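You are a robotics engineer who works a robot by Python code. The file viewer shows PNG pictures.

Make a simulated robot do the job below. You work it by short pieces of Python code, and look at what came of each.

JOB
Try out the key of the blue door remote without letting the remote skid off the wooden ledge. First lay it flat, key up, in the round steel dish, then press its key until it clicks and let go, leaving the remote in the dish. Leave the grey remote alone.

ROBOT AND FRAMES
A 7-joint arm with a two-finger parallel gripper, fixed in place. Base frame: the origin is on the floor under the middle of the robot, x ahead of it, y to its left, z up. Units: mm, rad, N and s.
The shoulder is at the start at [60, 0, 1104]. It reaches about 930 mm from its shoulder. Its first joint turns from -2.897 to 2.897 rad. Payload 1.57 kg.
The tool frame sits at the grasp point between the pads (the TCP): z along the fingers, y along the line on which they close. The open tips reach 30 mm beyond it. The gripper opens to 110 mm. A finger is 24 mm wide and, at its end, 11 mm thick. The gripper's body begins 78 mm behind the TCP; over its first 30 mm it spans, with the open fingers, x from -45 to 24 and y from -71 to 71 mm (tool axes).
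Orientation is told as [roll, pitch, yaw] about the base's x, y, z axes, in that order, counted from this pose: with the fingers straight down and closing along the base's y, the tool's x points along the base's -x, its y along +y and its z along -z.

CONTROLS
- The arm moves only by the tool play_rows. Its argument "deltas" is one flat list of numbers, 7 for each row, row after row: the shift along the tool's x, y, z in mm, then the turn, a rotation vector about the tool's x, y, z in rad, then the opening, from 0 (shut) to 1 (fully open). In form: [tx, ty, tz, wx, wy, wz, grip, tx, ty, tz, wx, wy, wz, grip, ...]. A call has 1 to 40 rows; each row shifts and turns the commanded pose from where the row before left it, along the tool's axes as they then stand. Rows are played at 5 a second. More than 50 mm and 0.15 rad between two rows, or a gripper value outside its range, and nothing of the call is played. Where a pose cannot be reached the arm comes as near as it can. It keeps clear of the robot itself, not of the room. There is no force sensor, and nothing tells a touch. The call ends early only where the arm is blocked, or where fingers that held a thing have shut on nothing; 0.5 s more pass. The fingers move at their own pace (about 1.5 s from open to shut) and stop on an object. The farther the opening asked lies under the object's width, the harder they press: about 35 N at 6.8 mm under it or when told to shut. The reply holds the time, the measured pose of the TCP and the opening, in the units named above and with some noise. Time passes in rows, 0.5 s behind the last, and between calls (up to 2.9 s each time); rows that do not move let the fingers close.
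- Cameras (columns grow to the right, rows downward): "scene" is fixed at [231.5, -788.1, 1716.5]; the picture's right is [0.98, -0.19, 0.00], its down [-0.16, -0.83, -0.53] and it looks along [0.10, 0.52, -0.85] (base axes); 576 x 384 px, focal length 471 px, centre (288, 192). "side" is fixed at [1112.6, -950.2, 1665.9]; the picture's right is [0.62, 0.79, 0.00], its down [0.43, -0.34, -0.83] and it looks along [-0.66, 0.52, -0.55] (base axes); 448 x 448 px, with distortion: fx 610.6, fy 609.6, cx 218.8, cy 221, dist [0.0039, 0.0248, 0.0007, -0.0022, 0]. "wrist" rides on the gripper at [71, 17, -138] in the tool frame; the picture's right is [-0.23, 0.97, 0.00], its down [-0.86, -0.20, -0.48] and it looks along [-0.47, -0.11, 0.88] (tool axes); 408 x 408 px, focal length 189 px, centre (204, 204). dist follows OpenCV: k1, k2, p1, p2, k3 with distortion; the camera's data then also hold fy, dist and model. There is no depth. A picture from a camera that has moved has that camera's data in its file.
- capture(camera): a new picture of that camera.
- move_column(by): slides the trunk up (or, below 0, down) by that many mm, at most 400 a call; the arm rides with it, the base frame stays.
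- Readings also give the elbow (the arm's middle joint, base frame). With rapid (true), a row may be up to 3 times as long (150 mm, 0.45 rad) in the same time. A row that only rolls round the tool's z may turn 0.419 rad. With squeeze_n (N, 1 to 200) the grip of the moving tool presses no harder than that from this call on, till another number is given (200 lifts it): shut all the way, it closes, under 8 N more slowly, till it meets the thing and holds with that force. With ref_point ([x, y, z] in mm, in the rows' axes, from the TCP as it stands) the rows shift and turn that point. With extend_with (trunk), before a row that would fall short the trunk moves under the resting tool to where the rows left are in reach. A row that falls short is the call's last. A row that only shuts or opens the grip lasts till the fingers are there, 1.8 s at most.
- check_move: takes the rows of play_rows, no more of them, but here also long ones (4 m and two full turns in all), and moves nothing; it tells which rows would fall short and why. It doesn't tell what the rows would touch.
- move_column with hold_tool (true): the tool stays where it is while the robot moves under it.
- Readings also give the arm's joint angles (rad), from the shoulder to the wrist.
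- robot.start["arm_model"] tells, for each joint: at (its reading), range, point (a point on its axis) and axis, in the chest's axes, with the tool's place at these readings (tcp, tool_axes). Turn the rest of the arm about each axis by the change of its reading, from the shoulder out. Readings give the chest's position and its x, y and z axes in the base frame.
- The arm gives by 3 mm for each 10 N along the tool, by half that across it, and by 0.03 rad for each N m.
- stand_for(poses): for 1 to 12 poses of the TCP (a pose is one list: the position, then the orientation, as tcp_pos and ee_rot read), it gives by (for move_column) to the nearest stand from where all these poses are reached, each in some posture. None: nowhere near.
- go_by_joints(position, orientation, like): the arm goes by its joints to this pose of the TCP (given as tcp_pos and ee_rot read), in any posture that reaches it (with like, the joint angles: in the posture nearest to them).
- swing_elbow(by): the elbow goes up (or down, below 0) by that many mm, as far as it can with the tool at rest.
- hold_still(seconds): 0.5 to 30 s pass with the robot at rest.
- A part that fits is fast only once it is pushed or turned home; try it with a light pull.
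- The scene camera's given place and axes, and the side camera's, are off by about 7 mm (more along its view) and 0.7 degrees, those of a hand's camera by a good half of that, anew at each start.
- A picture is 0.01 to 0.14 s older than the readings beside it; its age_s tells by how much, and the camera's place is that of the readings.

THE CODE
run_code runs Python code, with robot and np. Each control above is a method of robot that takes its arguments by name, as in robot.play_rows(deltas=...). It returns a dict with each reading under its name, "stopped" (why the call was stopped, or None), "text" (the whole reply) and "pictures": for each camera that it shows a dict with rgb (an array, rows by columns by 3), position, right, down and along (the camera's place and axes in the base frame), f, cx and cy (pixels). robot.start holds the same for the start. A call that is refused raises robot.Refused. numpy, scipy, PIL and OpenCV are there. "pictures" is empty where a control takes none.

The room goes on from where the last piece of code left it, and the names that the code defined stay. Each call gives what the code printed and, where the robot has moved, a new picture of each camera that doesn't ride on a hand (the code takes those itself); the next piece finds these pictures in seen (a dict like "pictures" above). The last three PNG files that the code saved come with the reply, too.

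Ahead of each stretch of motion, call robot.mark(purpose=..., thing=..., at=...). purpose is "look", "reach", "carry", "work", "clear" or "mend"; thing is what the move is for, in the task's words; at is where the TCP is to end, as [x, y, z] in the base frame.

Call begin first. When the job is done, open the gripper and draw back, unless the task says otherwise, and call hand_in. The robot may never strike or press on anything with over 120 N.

Request:
begin()

```text
The code runs in /workdir/runs/start0.
time: 0.0
tcp_pos: [353.8, -262.1, 1209.3]
ee_rot: [0.0, 0.0, 0.0]
width: 110.2
joint angles: [0.778, -0.086, 0.101, 1.557, -0.262, 1.569, -0.517]
elbow: [78.8, -18.4, 1414.5]
trunk travel left (down, up): [-511.0, 79.0]
chest position: [-0.1, 0.9, 1102.7]
chest axes: [[1.0, 0.0002, 0.0], [-0.0002, 1.0, 0.0], [0.0, 0.0, 1.0]]
at 0 s; pictures: scene, side
```

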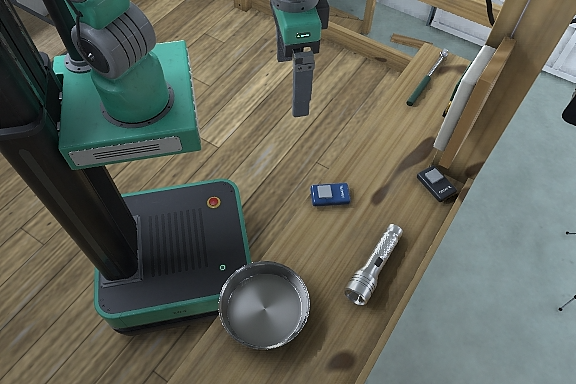

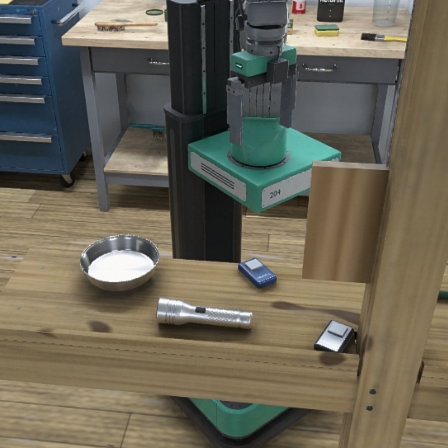

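```python
from PIL import Image
import cv2
S=robot.start
print({k:v for k,v in S.items() if k not in('pictures',)})
for c,p in S['pictures'].items(): print(c,{k:v for k,v in p.items() if k!='rgb'})
w=robot.capture(camera='wrist')
pw=w['pictures']['wrist'];print({k:v for k,v in pw.items() if k!='rgb'})
def crop(p,box,s,name):
    im=Image.fromarray(np.asarray(p['rgb']).astype(np.uint8)).crop(box)
    im=im.resize((im.width*s,im.height*s),Image.BICUBIC); im.save(name)
crop(S['pictures']['scene'],(200,150,480,370),4,'a.png')
crop(S['pictures']['side'],(60,210,380,380),4,'b.png')
crop(pw,(0,0,408,408),2,'c.png')
```

```text
{'stopped': None, 'text': 'time: 0.0\ntcp_pos: [353.8, -262.1, 1209.3]\nee_rot: [0.0, 0.0, 0.0]\nwidth: 110.2\njoint angles: [0.778, -0.086, 0.101, 1.557, -0.262, 1.569, -0.517]\nelbow: [78.8, -18.4, 1414.5]\ntrunk travel left (down, up): [-511.0, 79.0]\nchest position: [-0.1, 0.9, 1102.7]\nchest axes: [[1.0, 0.0002, 0.0], [-0.0002, 1.0, 0.0], [0.0, 0.0, 1.0]]', 'time': 0.0, 'tcp_pos': [353.8, -262.1, 1209.3], 'ee_rot': [0.0, 0.0, 0.0], 'width': 110.2, 'joint angles': [0.778, -0.086, 0.101, 1.557, -0.262, 1.569, -0.517], 'elbow': [78.8, -18.4, 1414.5], 'trunk travel left (down, up)': [-511.0, 79.0], 'chest position': [-0.1, 0.9, 1102.7], 'chest axes': [[1.0, 0.0002, 0.0], [-0.0002, 1.0, 0.0], [0.0, 0.0, 1.0]], 'arm_model': {'at': [0.77911, -0.08587, 0.10053, 1.55701, -0.2625, 1.56975, -0.51697], 'range': [[-2.86234, 2.86234], [-1.46608, 2.05949], [-0.45379, 1.65806], [0.03491, 2.56563], [-1.46608, 1.46608], [-2.00713, 2.00713], [-3.00197, 3.00197]], 'point': [[60.0, 0.0, -164.0], [60.0, 0.0, 0.1], [50.5, 9.4, 155.9], [78.5, -18.3, 311.7], [286.9, -224.1, 348.5], [354.1, -262.3, 348.5], [354.1, -262.3, 278.5]], 'axis': [[0.0, 0.0, -1.0], [0.7027, 0.7115,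 0.0], [0.7027, 0.7115, 0.0], [0.7027, 0.7115, 0.0], [-0.0007, 0.0007, -1.0], [0.494, 0.8694, 0.0003], [0.0002, 0.0002, -1.0]], 'slides': [False, False, False, False, False, False, False], 'tcp': [354.2, -262.2, 105.5], 'tool_axes': [[-1.0, -0.0002, -0.0002], [-0.0002, 1.0, 0.0002], [0.0002, 0.0002, -1.0]]}}
scene {'position': array([ 231.5, -788.1, 1716.5]), 'right': array([ 0.9825, -0.1862,  0.    ]), 'down': array([-0.1579, -0.8333, -0.5298]), 'along': array([ 0.0987,  0.5205, -0.8481]), 'f': 471.3, 'cx': 288.0, 'cy': 192.0, 'age_s': 0.047}
wrist {'position': array([ 283.7, -244.5, 1348. ]), 'right': array([2.273e-01, 9.738e-01, 1.000e-04]), 'down': array([ 0.8549, -0.1997,  0.4788]), 'along': array([ 0.4663, -0.1088, -0.8779]), 'f': 188.8, 'cx': 204.0, 'cy': 204.0, 'age_s': 0.042}
side {'position': array([1112.6, -950.2, 1665.9]), 'right': array([0.6173, 0.7868, 0.    ]), 'down': array([ 0.4331, -0.3398, -0.8349]), 'along': array([-0.6568,  0.5153, -0.5504]), 'f': 610.6, 'cx': 218.8, 'cy': 221.0, 'fy': 609.6, 'dist': array([ 0.0039,  0.0248,  0.0007, -0.0022,  0.    ]), 'model': 'radial', 'age_s': 0.05}
{'position': array([ 283.7, -244.5, 1348. ]), 'right': array([2.273e-01, 9.738e-01, 1.000e-04]), 'down': array([ 0.8549, -0.1997,  0.4788]), 'along': array([ 0.4663, -0.1088, -0.8779]), 'f': 188.8, 'cx': 204.0, 'cy': 204.0, 'age_s': 0.042}
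at 0 s; pictures: a.png, b.png, c.png
```

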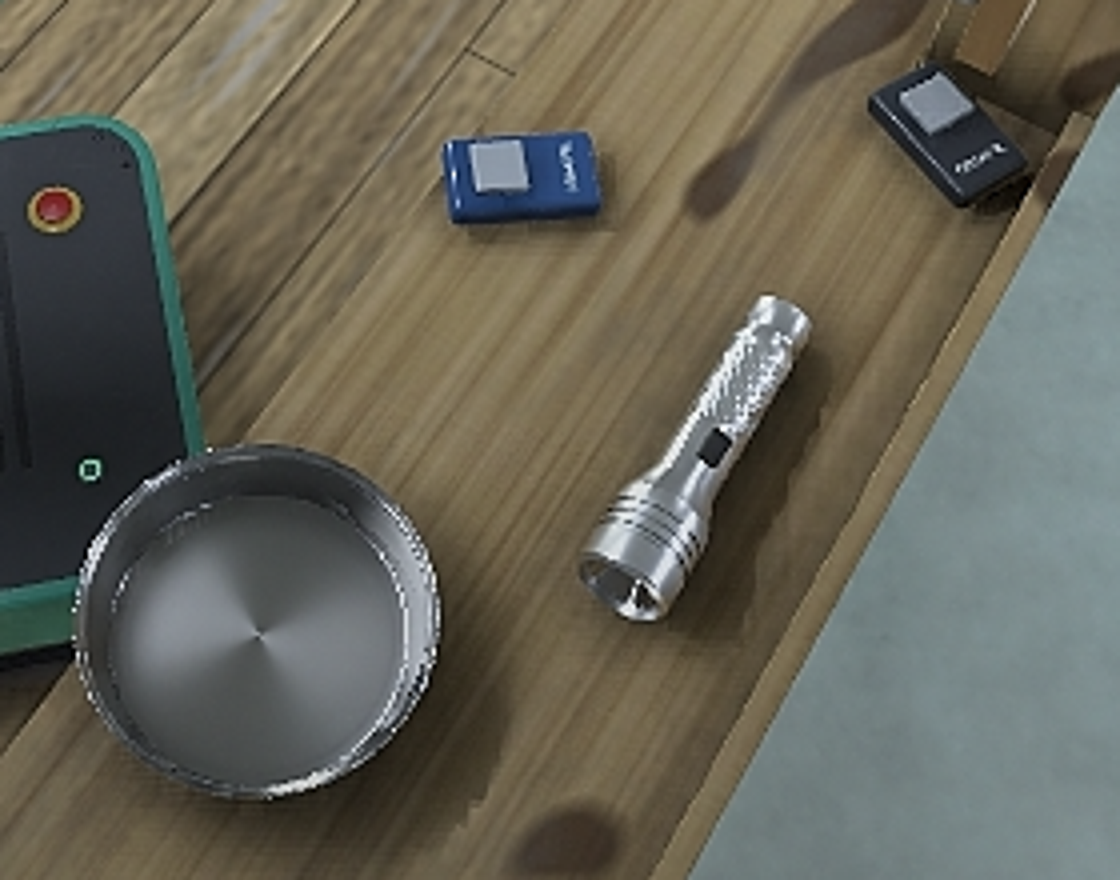

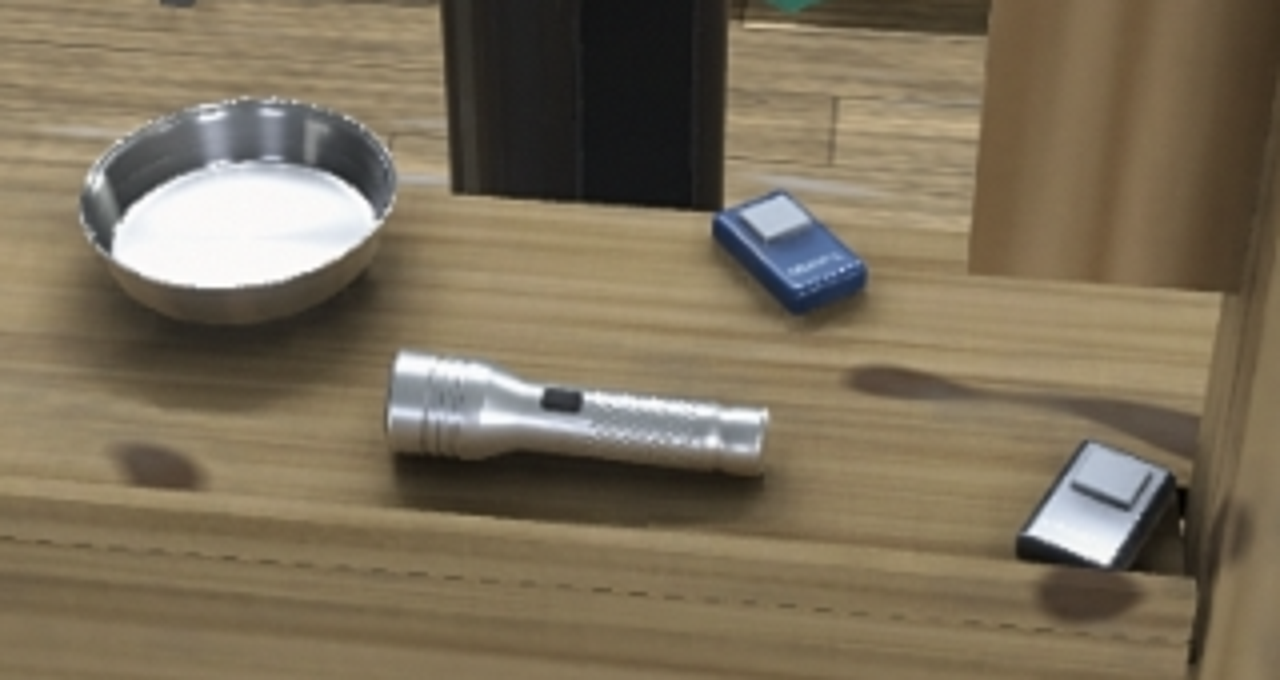

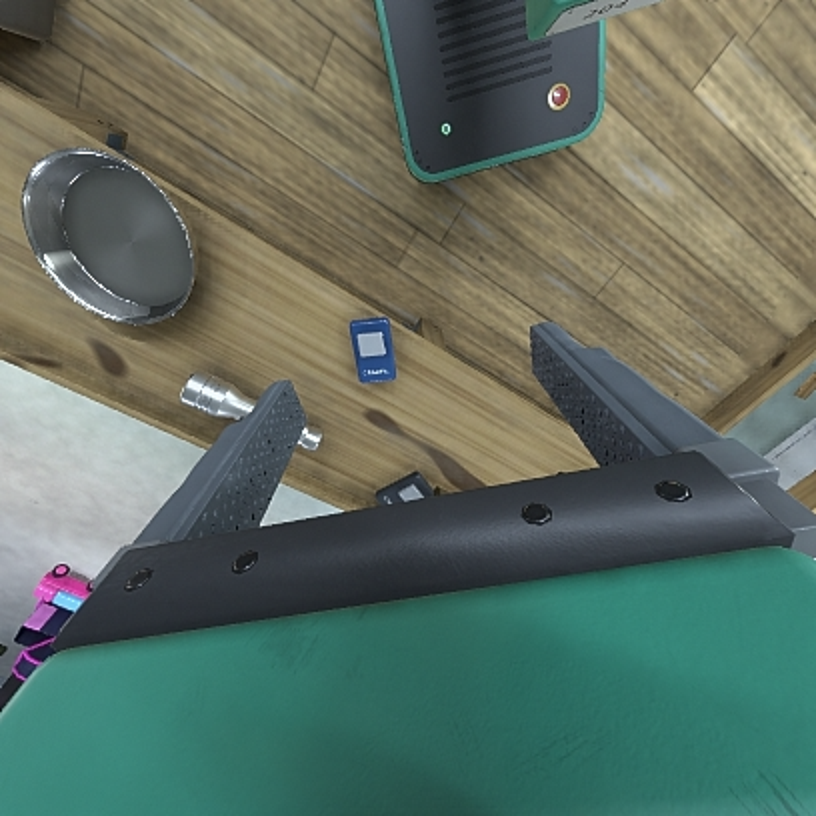

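```python
from PIL import ImageDraw
P0={'scene':S['pictures']['scene'],'side':S['pictures']['side'],'wrist':pw}
def zoom(p,box,s,name=None,grid=5,pts=None):
    im=Image.fromarray(np.asarray(p['rgb']).astype(np.uint8)).crop(box)
    im=im.resize((im.width*s,im.height*s),Image.BICUBIC)
    d=ImageDraw.Draw(im)
    if grid:
        for x in range((box[0]//grid+1)*grid,box[2],grid):
            X=(x-box[0])*s; d.line([X,0,X,6],fill='yellow'); 
            if x%(2*grid)==0:d.text((X-8,8),str(x),fill='yellow')
        for y in range((box[1]//grid+1)*grid,box[3],grid):
            Y=(y-box[1])*s; d.line([0,Y,6,Y],fill='yellow'); 
            if y%(2*grid)==0:d.text((8,Y-5),str(y),fill='yellow')
    if pts is not None:
        for u,v in pts:
            X=(u-box[0])*s;Y=(v-box[1])*s
            d.ellipse([X-2,Y-2,X+2,Y+2],fill='red')
    if name: im.save(name)
    return im
zoom(P0['scene'],(300,170,364,218),16,'a.png')
zoom(P0['side'],(228,248,292,296),16,'b.png')
zoom(P0['wrist'],(160,148,216,200),16,'c.png')
```

```text
at 0 s; pictures: a.png, b.png, c.png
```

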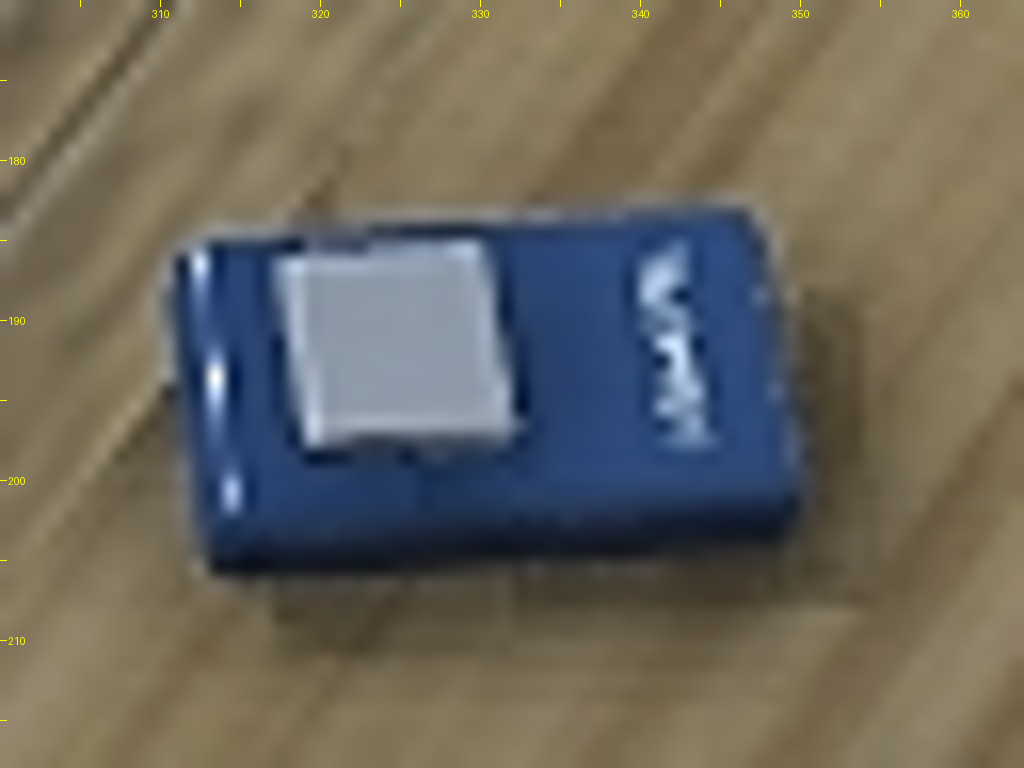

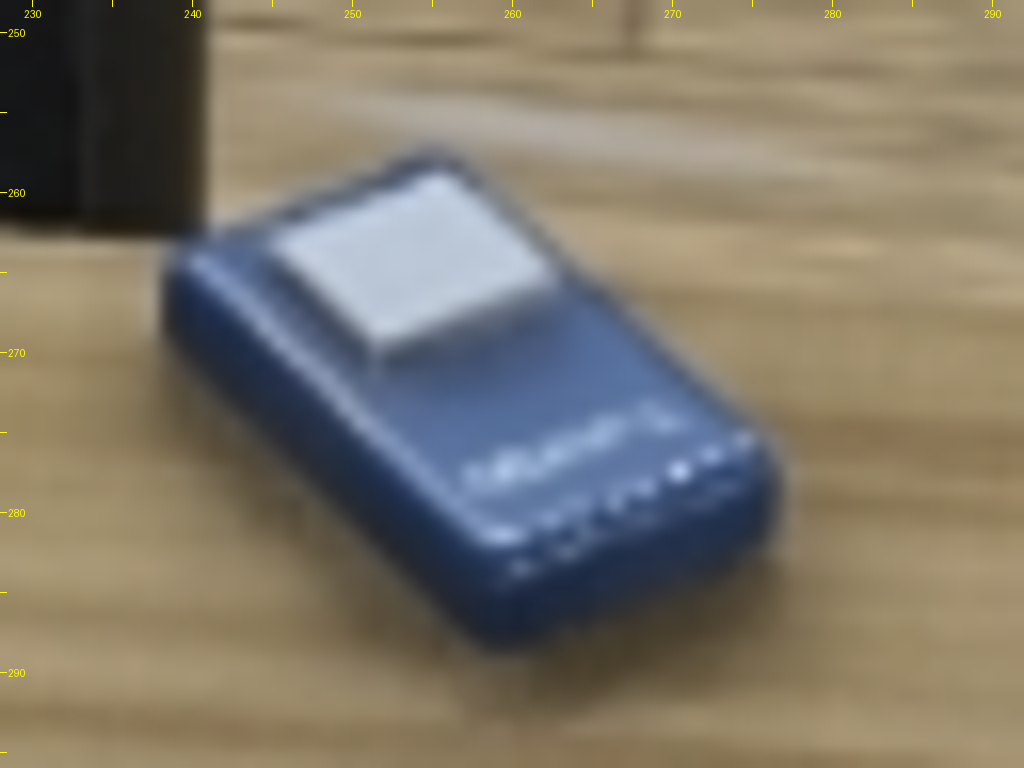

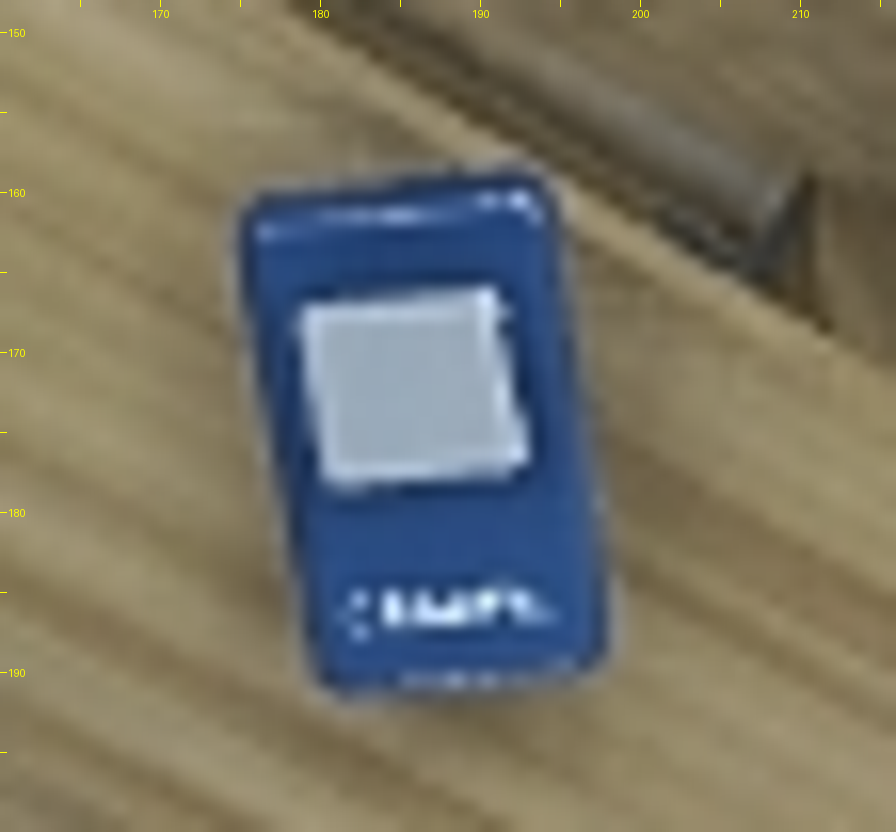

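```python
def ray(p,u,v):
    f=p['f'];fy=p.get('fy',f)
    if 'dist' in p:
        K=np.array([[f,0,p['cx']],[0,fy,p['cy']],[0,0,1.]])
        x,y=cv2.undistortPoints(np.array([[[u,v]]],float),K,np.array(p['dist']))[0,0]
    else: x=(u-p['cx'])/f;y=(v-p['cy'])/fy
    d=x*np.array(p['right'])+y*np.array(p['down'])+np.array(p['along'])
    return np.array(p['position'],float),d/np.linalg.norm(d)
def proj(p,X):
    X=np.atleast_2d(X)-np.array(p['position'])
    x=X@p['right']/(X@p['along']);y=X@p['down']/(X@p['along'])
    if 'dist' in p:
        k1,k2,p1,p2,k3=p['dist'];r2=x*x+y*y;k=1+k1*r2+k2*r2**2+k3*r2**3
        x,y=x*k+2*p1*x*y+p2*(r2+2*x*x),y*k+p1*(r2+2*y*y)+2*p2*x*y
    return np.c_[p['cx']+p['f']*x,p['cy']+p.get('fy',p['f'])*y]
def tri(obs):
    A=np.zeros((3,3));b=np.zeros(3);R=[]
    for p,uv in obs:
        o,d=ray(p,*uv);M=np.eye(3)-np.outer(d,d);A+=M;b+=M@o;R.append((o,M))
    X=np.linalg.solve(A,b)
    return X.round(1),[round(float(np.linalg.norm(M@(X-o))),1) for o,M in R]
def onz(p,u,v,z):
    o,d=ray(p,u,v);return o+d*(z-o[2])/d[2]
keyobs={'--':[(319,197.6),(244.8,263.3),(178.6,167)],'-+':[(317.2,186),(255.5,258.5),(190.8,166)],'++':[(330,185),(262.8,265.2),(193,177)],'+-':[(332.2,196.8),(251.7,270),(180.2,178.3)]}
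cs=['scene','side','wrist']
for k,o in keyobs.items():
    ob=[(P0[c],uv) for c,uv in zip(cs,o)]
    print(k,tri(ob),tri(ob[:2]),tri(ob[1:]),tri([ob[0],ob[2]]))
zoom(P0['scene'],(208,250,320,360),9,'a.png')
zoom(P0['side'],(70,225,170,300),10,'b.png')
zoom(P0['wrist'],(0,65,110,175),9,'c.png')
```

```text
-- (array([ 390. , -326.9,  935.7]), [11.5, 6.9, 7.6]) (array([ 383.1, -318.7,  924.7]), [6.6, 6.6]) (array([ 397. , -326.8,  942.1]), [2.0, 2.0]) (array([ 388.2, -330.2,  935.3]), [9.1, 9.1])
-+ (array([ 392.7, -300.3,  936.6]), [12.0, 6.1, 8.3]) (array([ 385.3, -292.3,  925.7]), [6.5, 6.5]) (array([ 399.9, -300.5,  943.3]), [1.0, 1.0]) (array([ 391.4, -303.2,  935.6]), [9.8, 9.8])
++ (array([ 418.2, -302.7,  936.7]), [12.1, 5.3, 8.7]) (array([ 410.9, -295.2,  925.8]), [6.2, 6.2]) (array([ 425.3, -302.9,  943.2]), [0.2, 0.2]) (array([ 416.9, -305.2,  936.3]), [10.2, 10.2])
+- (array([ 415.7, -330.8,  937.1]), [11.7, 6.5, 7.9]) (array([ 408.8, -322.6,  925.7]), [6.4, 6.4]) (array([ 422.7, -330.9,  943.3]), [1.7, 1.7]) (array([ 413.6, -334.1,  938. ]), [9.4, 9.4])
at 0 s; pictures: a.png, b.png, c.png
```

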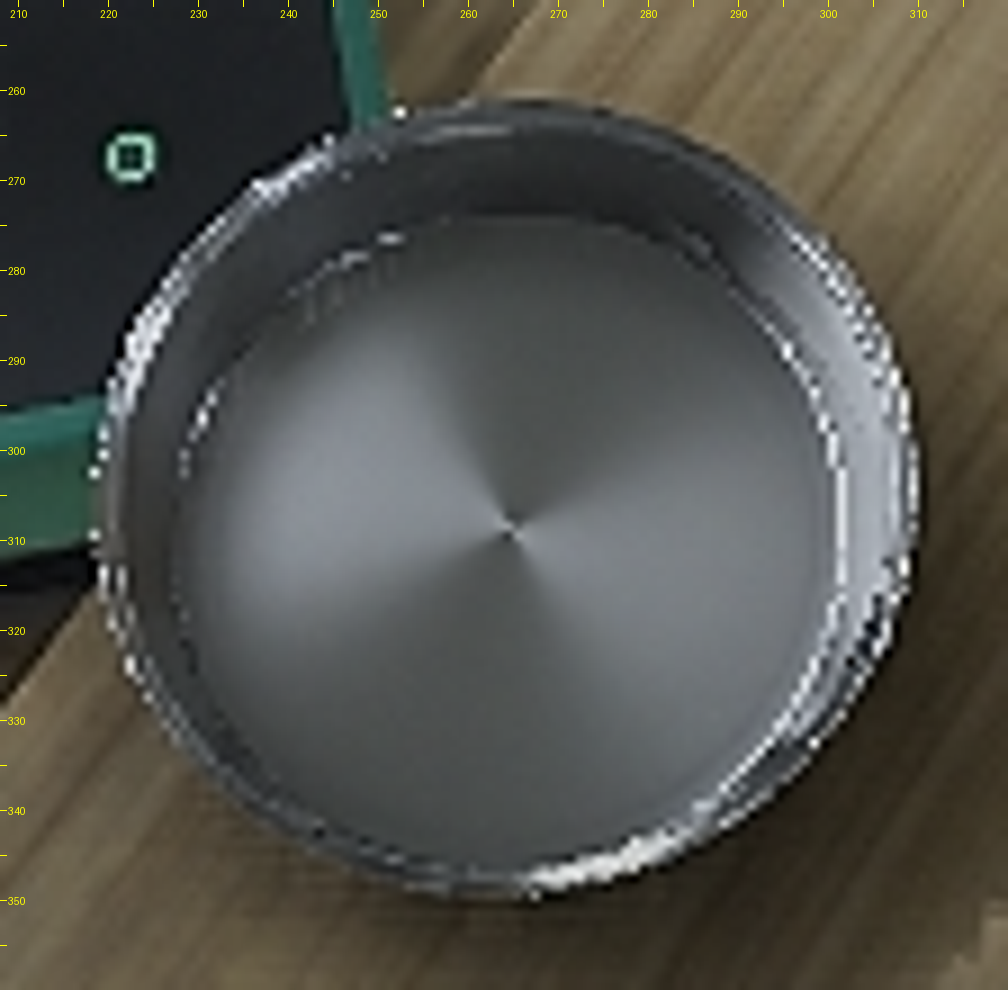

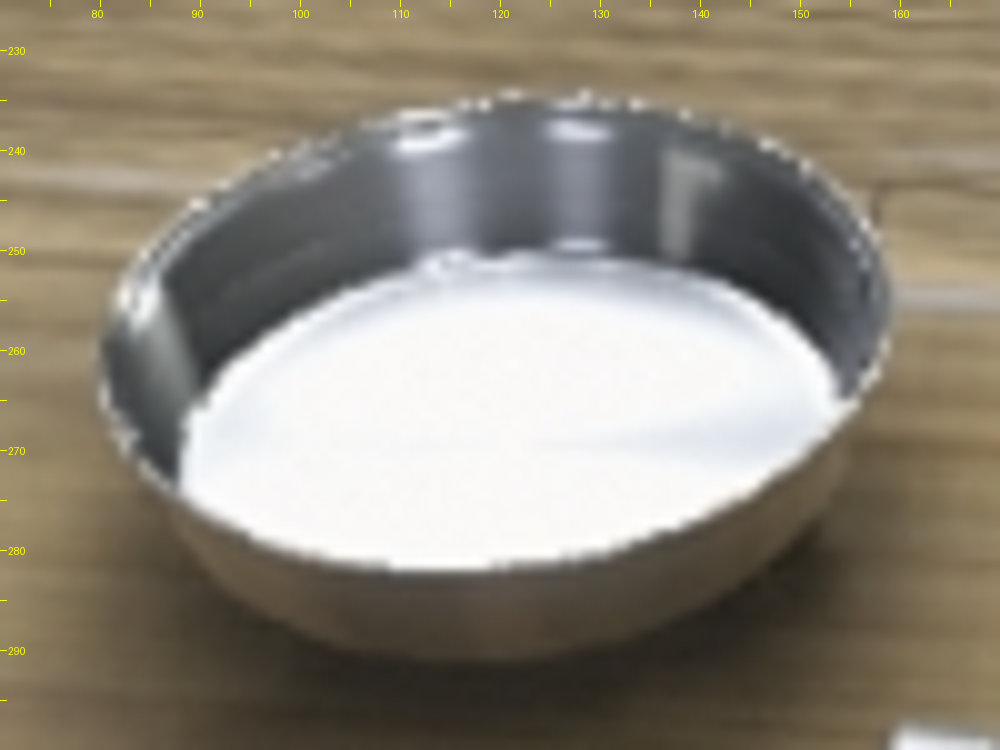

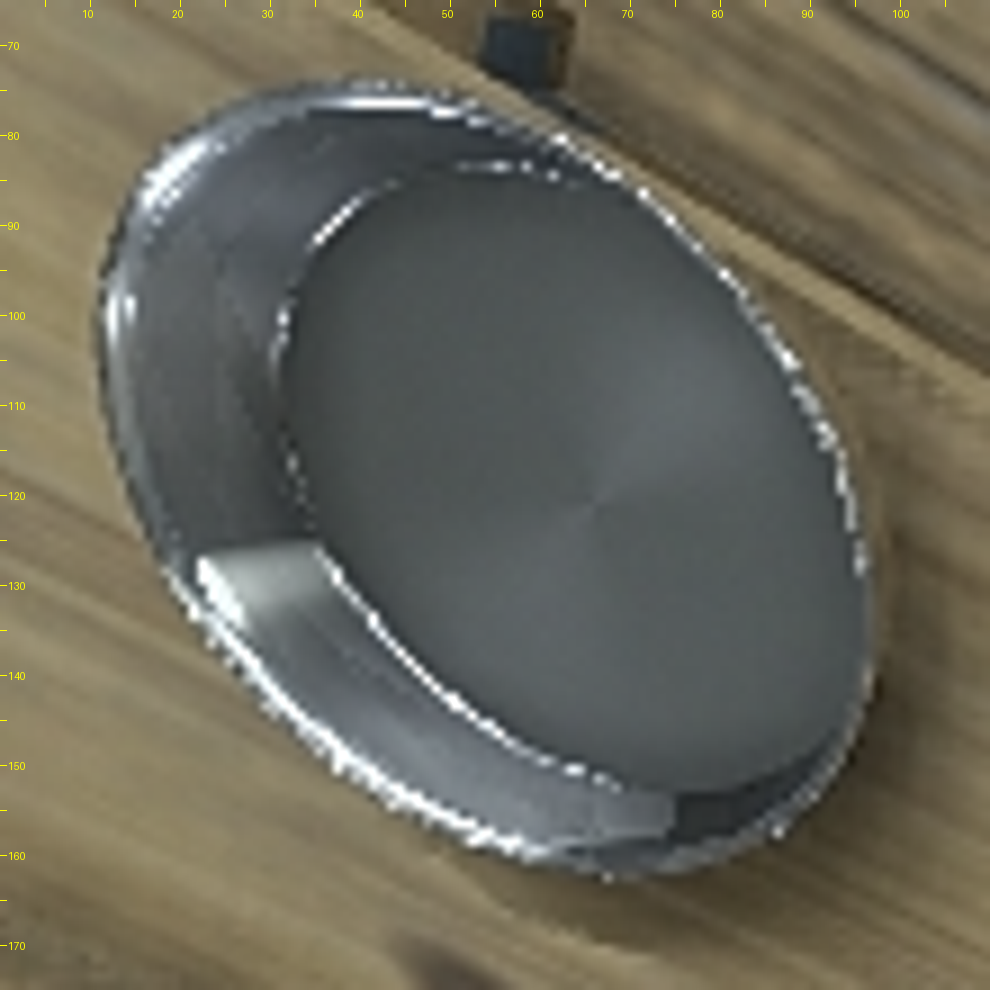

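```python
from scipy.spatial.transform import Rotation as Rot
R0=np.diag([-1.,1,-1])
def Rtool(rpy): return Rot.from_euler('xyz',rpy).as_matrix()@R0
def tips(tcp,rpy,w,L=30):
    R=Rtool(rpy);return np.array([np.array(tcp)+R@np.array([sx*12,sy*(w/2+t),L]) for sy in(-1,1) for sx in(-1,1) for t in(0,11)])
T=tips(S['tcp_pos'],S['ee_rot'],110)
for c in cs: print(c,proj(P0[c],T).round(1).tolist())
zoom(P0['scene'],(265,0,345,125),8,'a.png',pts=proj(P0['scene'],T))
zoom(P0['side'],(215,40,315,165),8,'b.png',pts=proj(P0['side'],T))
zoom(P0['wrist'],(100,140,320,260),5,'c.png',grid=10,pts=proj(P0['wrist'],T))
```

```text
scene [[317.2, 106.8], [318.8, 112.2], [301.7, 109.0], [303.2, 114.5], [302.5, 57.1], [301.2, 52.5], [288.1, 59.0], [286.9, 54.4]]
side [[239.7, 146.7], [234.9, 148.4], [231.2, 142.0], [226.4, 143.6], [284.9, 130.4], [289.2, 128.9], [276.2, 126.2], [280.4, 124.7]]
wrist [[153.4, 207.8], [143.4, 209.9], [144.7, 186.9], [134.1, 189.2], [261.0, 185.3], [272.6, 182.9], [258.7, 161.4], [271.0, 158.7]]
at 0 s; pictures: a.png, b.png, c.png
```

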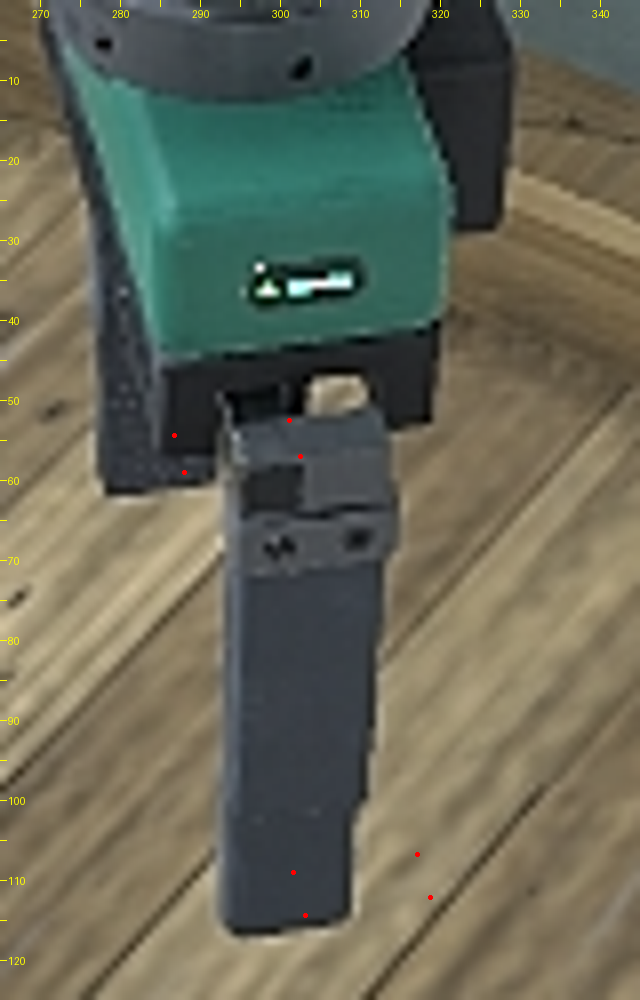

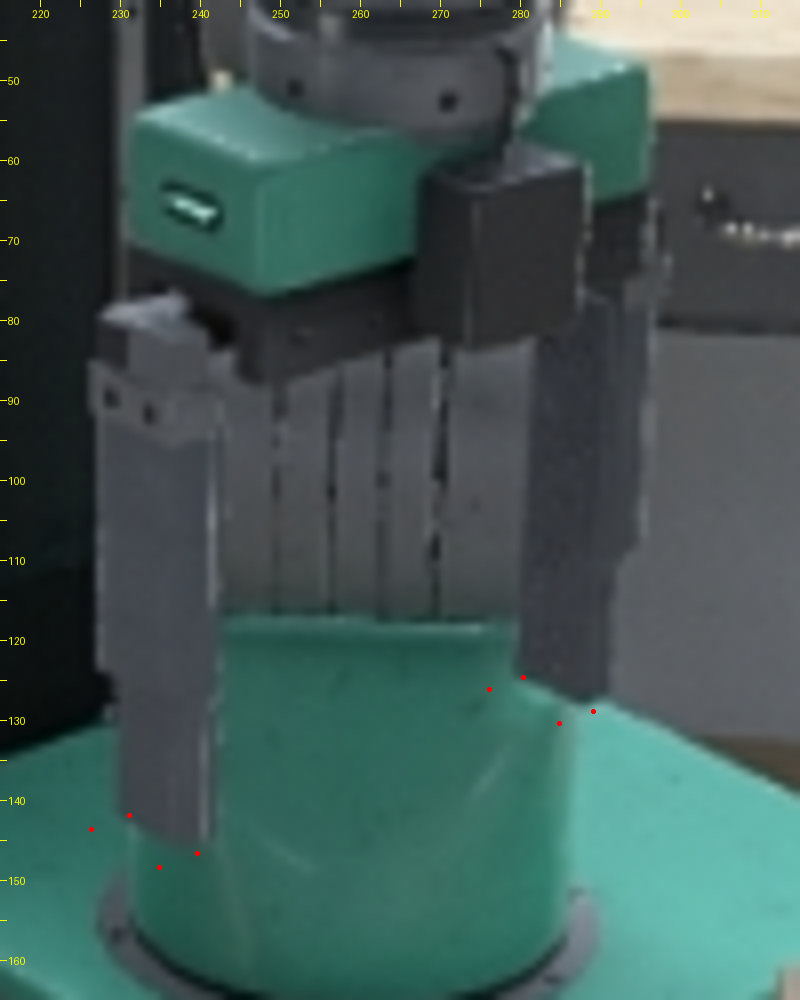

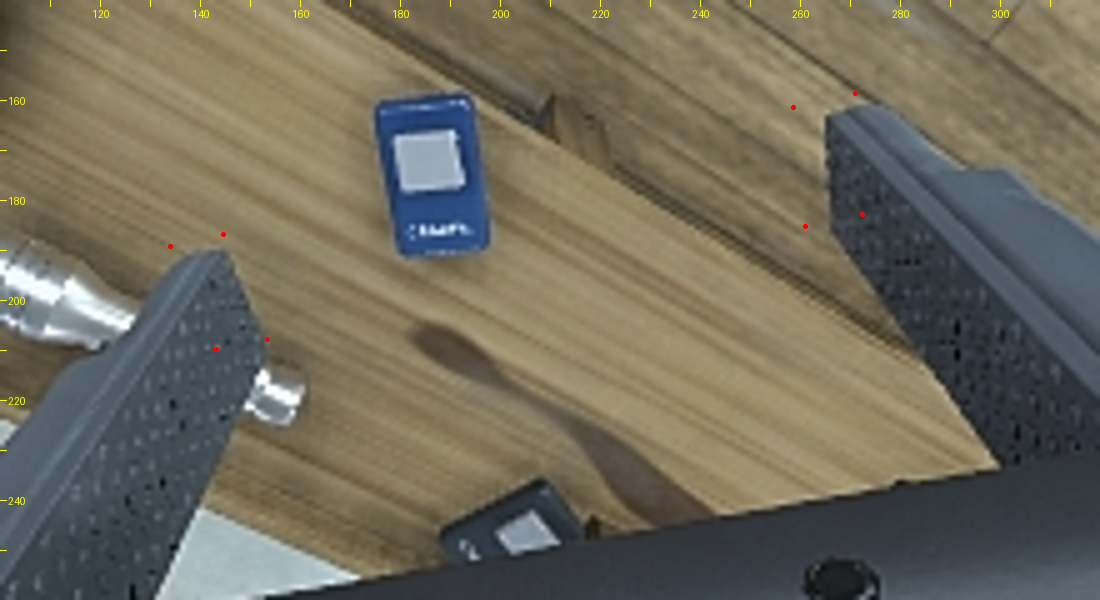

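```python
def tile(ims,name):
    W=sum(i.width for i in ims);H=max(i.height for i in ims)
    o=Image.new('RGB',(W,H));x=0
    for i in ims:o.paste(i,(x,0));x+=i.width
    o.save(name)
tile([zoom(P0['scene'],(410,158,464,210),10),zoom(P0['side'],(308,312,362,364),10),zoom(P0['wrist'],(180,225,225,265),10)],'a.png')
tile([zoom(P0['scene'],(195,185,245,285),8),zoom(P0['wrist'],(210,30,300,100),8)],'b.png')
tile([zoom(P0['scene'],(315,180,415,380),4,grid=10),zoom(P0['side'],(80,280,300,350),4,grid=10)],'c.png')
```

```text
at 0 s; pictures: a.png, b.png, c.png
```

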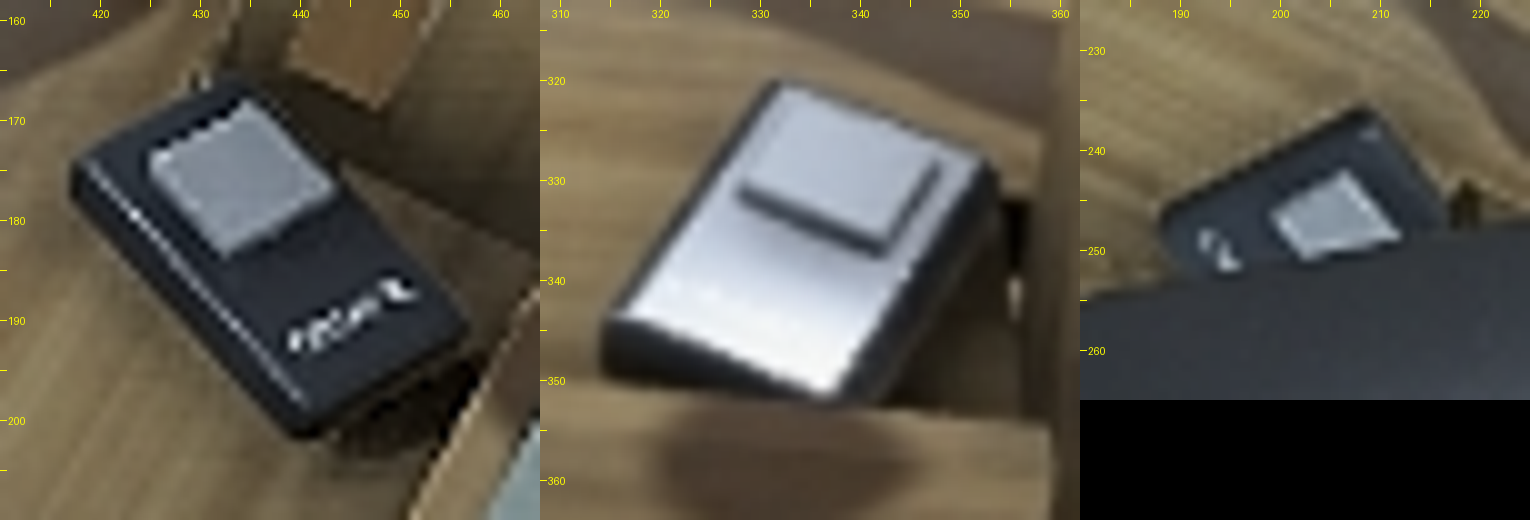

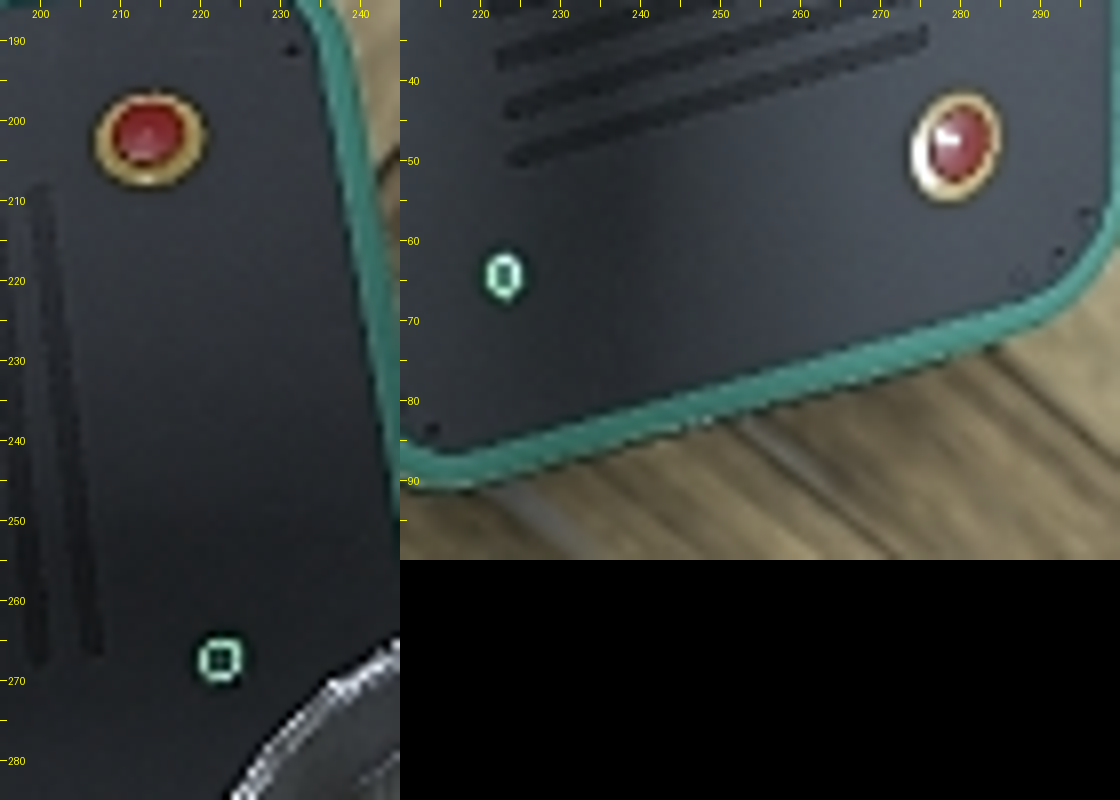

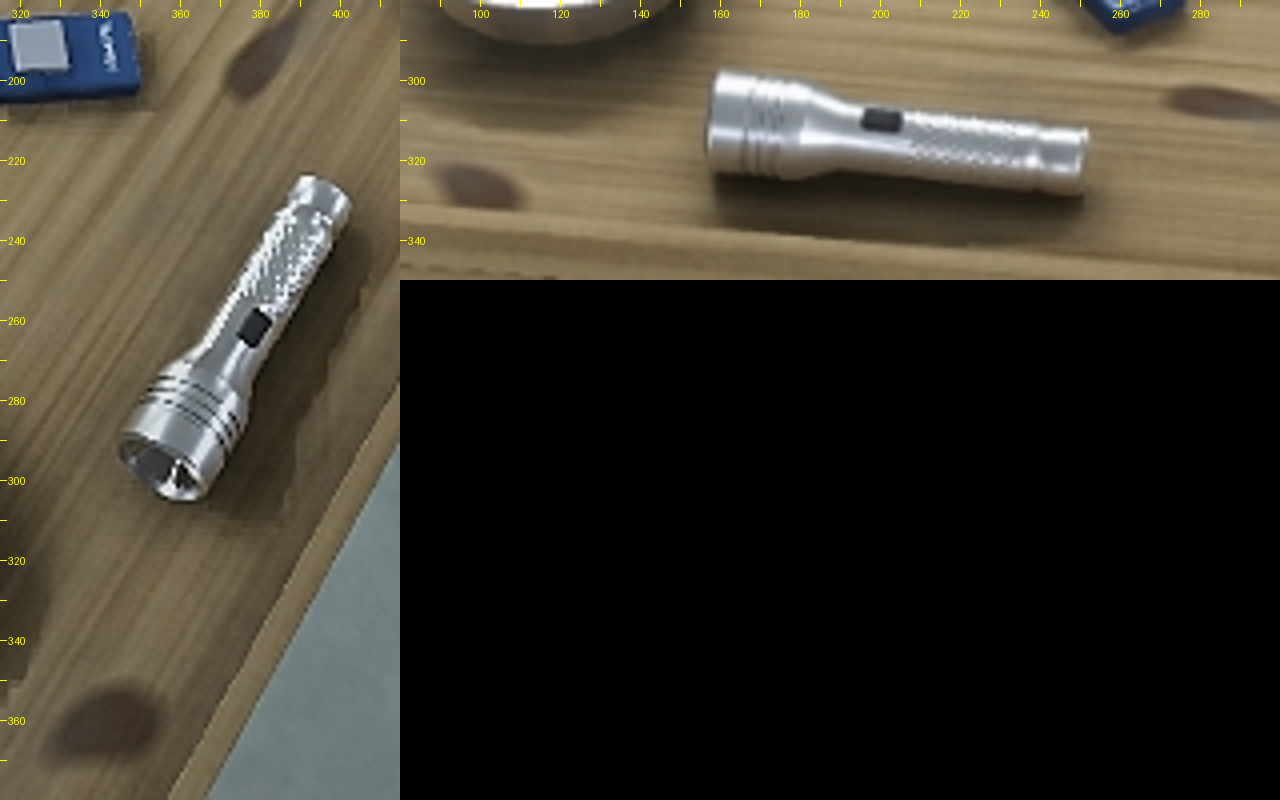

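```python
from scipy.optimize import least_squares
def corr(p,e):
    A=np.c_[p['right'],p['down'],p['along']]
    q=dict(p);q['position']=np.array(p['position'])+A@e[:3]
    B=A@Rot.from_rotvec(e[3:]).as_matrix()
    q['right'],q['down'],q['along']=B.T
    return q
PIC={'scene':('scene',P0['scene']),'side':('side',P0['side']),'w0':('wrist',pw)}
OBS=[] # (pic,name,uv,sigma)
for k,o in keyobs.items():
    for c,uv in zip(['scene','side','w0'],o): OBS.append((c,'k'+k,uv,.5))
OBS+=[('scene','dish',(265,308.7),.4),('w0','dish',(65.8,121.3),.6),('side','dish',(121,269.5),1.0),
('scene','estop',(213.7,202.3),.5),('w0','estop',(279.4,48.3),.5),('scene','led',(222.5,267.4),.4),('w0','led',(223,64.4),.4),
('scene','g1',(424.3,174),.6),('w0','g1',(206.8,241.8),.6),
('scene','g2',(432.3,183.5),.6),('w0','g2',(198.8,246.5),.6),('side','g2',(327.8,330),.6),
('scene','g3',(443.7,177),.6),('side','g3',(342.3,335.5),.6),
('scene','g4',(435,167.7),.6),('side','g4',(347.5,327.5),.6),
('scene','sw',(378.7,261.7),.7),('side','sw',(200.3,309.5),.7),
('scene','knot',(342.3,360.7),1.2),('side','knot',(100.3,326.5),1.2),('w0','knot',(53.3,178.3),1.2)]
FIX=[] # (pic,X,uv,sigma)
def tp(r,l): return np.array(r['tcp_pos'])+Rtool(r['ee_rot'])@np.array(l,float)
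FIX+=[('scene',tp(S,[12,-66,30]),(293.3,117),1),('scene',tp(S,[-12,-66,30]),(309,115),1),('scene',tp(S,[12,55,30]),(277.8,61.8),1),
('side',tp(S,[12,-66,30]),(230,141.5),1),('side',tp(S,[-12,-66,30]),(238.3,146),1),('side',tp(S,[-12,-55,30]),(242,144.5),1),
('side',tp(S,[12,55,30]),(279.7,124),1),('side',tp(S,[-12,55,30]),(287.8,128.2),1),('side',tp(S,[-12,66,30]),(291.2,127),1)]
print(w['text'])
rw=w if 'tcp_pos' in w else S
FIX+=[('w0',tp(rw,[12,-55,30]),(145.3,189.5),1),('w0',tp(rw,[-12,-55,30]),(153.7,210),1.5),('w0',tp(rw,[12,55,30]),(265,163),1),('w0',tp(rw,[-12,55,30]),(266.5,187),1.5)]
def bundle(show=True):
    names=sorted({o[1] for o in OBS})
    X0=[tri([(PIC[o[0]][1],o[2]) for o in OBS if o[1]==n])[0] for n in names]
    sg={'scene':[5,5,9,.009,.009,.009],'side':[5,5,9,.009,.009,.009],'wrist':[3,3,5,.005,.005,.005]}
    def res(x):
        E={c:x[6*i:6*i+6] for i,c in enumerate(cs)};X=dict(zip(names,x[18:].reshape(-1,3)))
        Q={k:corr(p,E[c]) for k,(c,p) in PIC.items()}
        r=[E[c]/np.array(sg[c]) for c in cs]
        r+=[(proj(Q[k],X[n])[0]-uv)/s for k,n,uv,s in OBS]
        r+=[(proj(Q[k],Y)[0]-uv)/s for k,Y,uv,s in FIX]
        return np.concatenate(r)
    o=least_squares(res,np.r_[np.zeros(18),np.ravel(X0)],x_scale='jac')
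    sd=np.sqrt(np.diag(np.linalg.inv(o.jac.T@o.jac)))
    E={c:o.x[6*i:6*i+6] for i,c in enumerate(cs)};X=dict(zip(names,o.x[18:].reshape(-1,3)))
    if show:
        print('cost',o.cost,len(o.fun)-len(o.x),'max',np.abs(o.fun).max())
        for c in cs:print(c,E[c].round(4))
        for i,n in enumerate(names):print(n,X[n].round(1),sd[18+3*i:21+3*i].round(1))
    return E,X
np.set_printoptions(suppress=True,linewidth=150)
E,X=bundle()
```

```text
taken
cost 11.699672396716764 53 max 1.3437575992381556
scene [ 6.0274 -0.2109  0.9898  0.0058  0.0114  0.0051]
side [-3.5438  1.6246 -0.5638 -0.0021 -0.0018  0.0015]
wrist [-2.5195 -2.7141  6.7188 -0.0006 -0.0019 -0.0035]
dish [ 255.9 -525.8  931. ] [1.6 1.8 2.6]
estop [155.8 132.2 242.4] [ 4.5 11.3 23.1]
g1 [ 616.5 -317.   936.5] [2.6 1.9 3.4]
g2 [ 625.1 -341.1  937.9] [2.  1.7 2.3]
g3 [ 651.  -332.7  940.1] [2.2 2.  2.5]
g4 [ 642.1 -308.6  938.6] [2.1 2.  2.6]
k++ [ 423.7 -307.4  939. ] [1.3 1.3 2. ]
k+- [ 421.2 -335.1  939.1] [1.3 1.3 2. ]
k-+ [ 398.5 -305.   939.1] [1.2 1.2 2. ]
k-- [ 395.8 -331.2  938. ] [1.2 1.3 2. ]
knot [ 362.8 -632.2  922.2] [2.2 2.5 3.2]
led [ 156.4 -129.7  246.5] [ 4.   5.4 16.3]
sw [ 464.7 -489.5  954.4] [1.8 1.9 2.4]
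at 0 s; pictures: none, as the robot has not moved
```

```python
def cams(): return {k:corr(p,E[c]) for k,(c,p) in PIC.items()}
Q=cams()
for n,uv in [('w0',(174.5,161.5)),('w0',(194.5,159.5)),('w0',(198.5,190)),('w0',(179.3,192)),('scene',(311,185.3)),('scene',(347.5,183)),('scene',(350.5,201)),('scene',(313.5,203.5)),('side',(238,263.5)),('side',(255,257)),('side',(277,275.5)),('side',(259,283))]:
    print(n,onz(Q[n],*uv,934).round(1))
rim={'scene':[(265,261),(290,269),(305,285.5),(310,305),(305.5,324),(290,340.5),(263,349.5),(240,343),(224,327),(218.5,306),(223,285.5),(238,269)],
'side':[(124,234.3),(145,238.5),(156,247),(159,255),(154,267),(140,276.5),(115,282),(95,278),(83,270),(80,261),(88,246.5),(103,238)],
'w0':[(40,74),(60,79),(80,94),(92,112),(97,137),(90,154),(70,162.7),(50,158),(30,143),(16,122),(10.7,102),(18,82)]}
flo={'scene':[(265,273.7),(287,279.5),(298,292),(301.5,308),(297,327),(286,339.5),(228.3,300),(230.5,295),(245,278.7),(228.5,319)],
'side':[(123,250.3),(140,252.5),(150,259),(108,252.5),(96,259.5),(89,267)],
'w0':[(55,83.3),(38,88.5),(31.3,101),(32.5,116),(37.5,129),(49,142),(63,150.5),(78,153),(90,149)]}
def fitc(D,x0):
    def r(x): return np.array([np.linalg.norm(onz(Q[k],*uv,x[2])[:2]-x[:2])-x[3] for k in D for uv in D[k]])
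    o=least_squares(r,x0);return o.x.round(1),o.fun.std().round(2)
print(fitc(rim,[255,-525,960,78]),fitc(flo,[255,-525,930,65]))
print(robot.stand_for(poses=[[420,-321,955,0,0,-.09],[420,-321,1060,0,0,-.09],[256,-526,1040,0,0,-.09],[256,-526,955,0,0,-.09],[256,-526,955,0,0,-.6]]))
```

```text
w0 [ 382.5 -337.5  934. ]
w0 [ 388.  -293.8  934. ]
w0 [ 460.5 -302.7  934. ]
w0 [ 455.4 -348.3  934. ]
scene [ 387.9 -297.9  934. ]
scene [ 460.4 -306.5  934. ]
scene [ 455.1 -348.2  934. ]
scene [ 383.3 -339.8  934. ]
side [ 384.2 -338.2  934. ]
side [ 388.8 -298.1  934. ]
side [ 459.4 -303.7  934. ]
side [ 455.  -345.6  934. ]
(array([ 255.3, -525.4,  961.1,   75. ]), np.float64(0.87)) (array([ 255.4, -525.7,  931.1,   63.8]), np.float64(0.81))
{'stopped': None, 'text': 'by: 0.0', 'by': 0.0, 'pictures': {}}
at 0 s; pictures: scene, side
```

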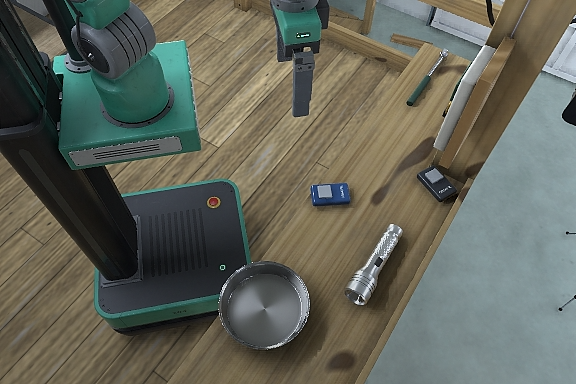

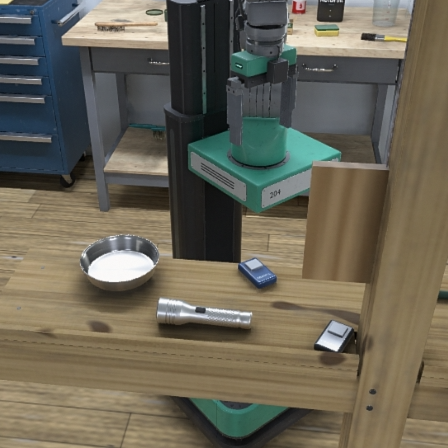

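```python
cmd={'p':np.array(S['tcp_pos'],float),'R':Rtool(S['ee_rot']),'g':1.0}
def plan(way,rpy=None,g=None,step=35,n=None,ease=True):
    # way: waypoints; smooth progress along the polyline
    pts=np.vstack([cmd['p']]+[np.array(x,float) for x in way])
    L=np.r_[0,np.cumsum(np.linalg.norm(np.diff(pts,axis=0),axis=1))]
    R1=cmd['R'] if rpy is None else Rtool(rpy); g1=cmd['g'] if g is None else g
    rv=Rot.from_matrix(cmd['R'].T@R1).as_rotvec()
    if n is None: n=max(2,int(np.ceil(1.5*L[-1]/step)),int(np.ceil(1.5*np.linalg.norm(rv)/.12)))
    t=np.arange(1,n+1)/n; s=3*t**2-2*t**3 if ease else t
    rows=[];p=cmd['p'];R=cmd['R']
    for a in s:
        q=np.array([np.interp(a*L[-1],L,pts[:,i]) for i in range(3)]);Rn=cmd['R']@Rot.from_rotvec(rv*a).as_matrix()
        rows+=list(R.T@(q-p))+list(Rot.from_matrix(R.T@Rn).as_rotvec())+[g1];p,R=q,Rn
    return [float(x) for x in rows],{'p':p,'R':R,'g':g1}
def go(way,rpy=None,g=None,step=35,n=None,ease=True,**kw):
    rows,c=plan(way,rpy,g,step,n,ease)
    r=robot.play_rows(deltas=rows,**kw);cmd.update(c)
    print('cmd',c['p'].round(1),'| got',r['tcp_pos'],r['ee_rot'],r['width'],r['stopped'],r['time'])
    return r
tgt=[421.5,-322,1020]
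rows,_=plan([[415,-316,1090],tgt],[0,0,-.11],.64)
ck=robot.check_move(deltas=rows);print(ck['text'])
```

```text
every row is in reach
at 0 s; pictures: scene, side
```

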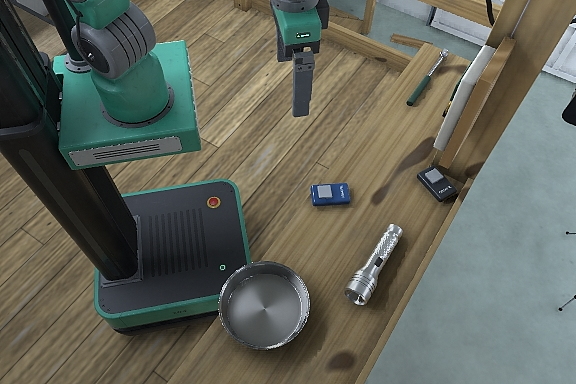

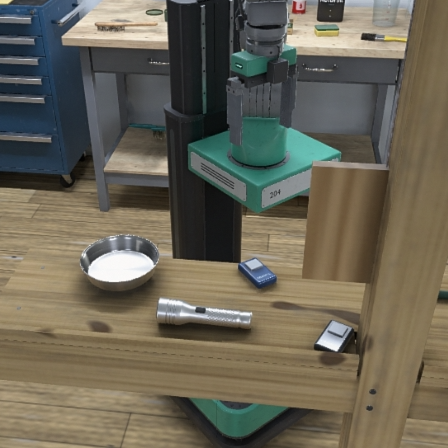

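```python
tgt=[421.5,-322,1005]
robot.mark(purpose='reach',thing='blue door remote',at=[421.5,-322,954])
r1=go([[415,-316,1085],tgt],[0,0,-.11],.62)
w1=robot.capture(camera='wrist')['pictures']['wrist']
zoom(w1,(0,0,408,300),3,'a.png',grid=10)
zoom(w1,(140,100,270,240),7,'b.png',pts=proj(corr(w1,E['wrist']),[X[k] for k in X if k[0]=='k']))
```

```text
cmd [ 421.5 -322.  1005. ] | got [420.4, -321.5, 1005.5] [0.004, 0.003, -0.104] 68.1 None 2.5
at 3 s; pictures: scene, side, a.png, b.png
```

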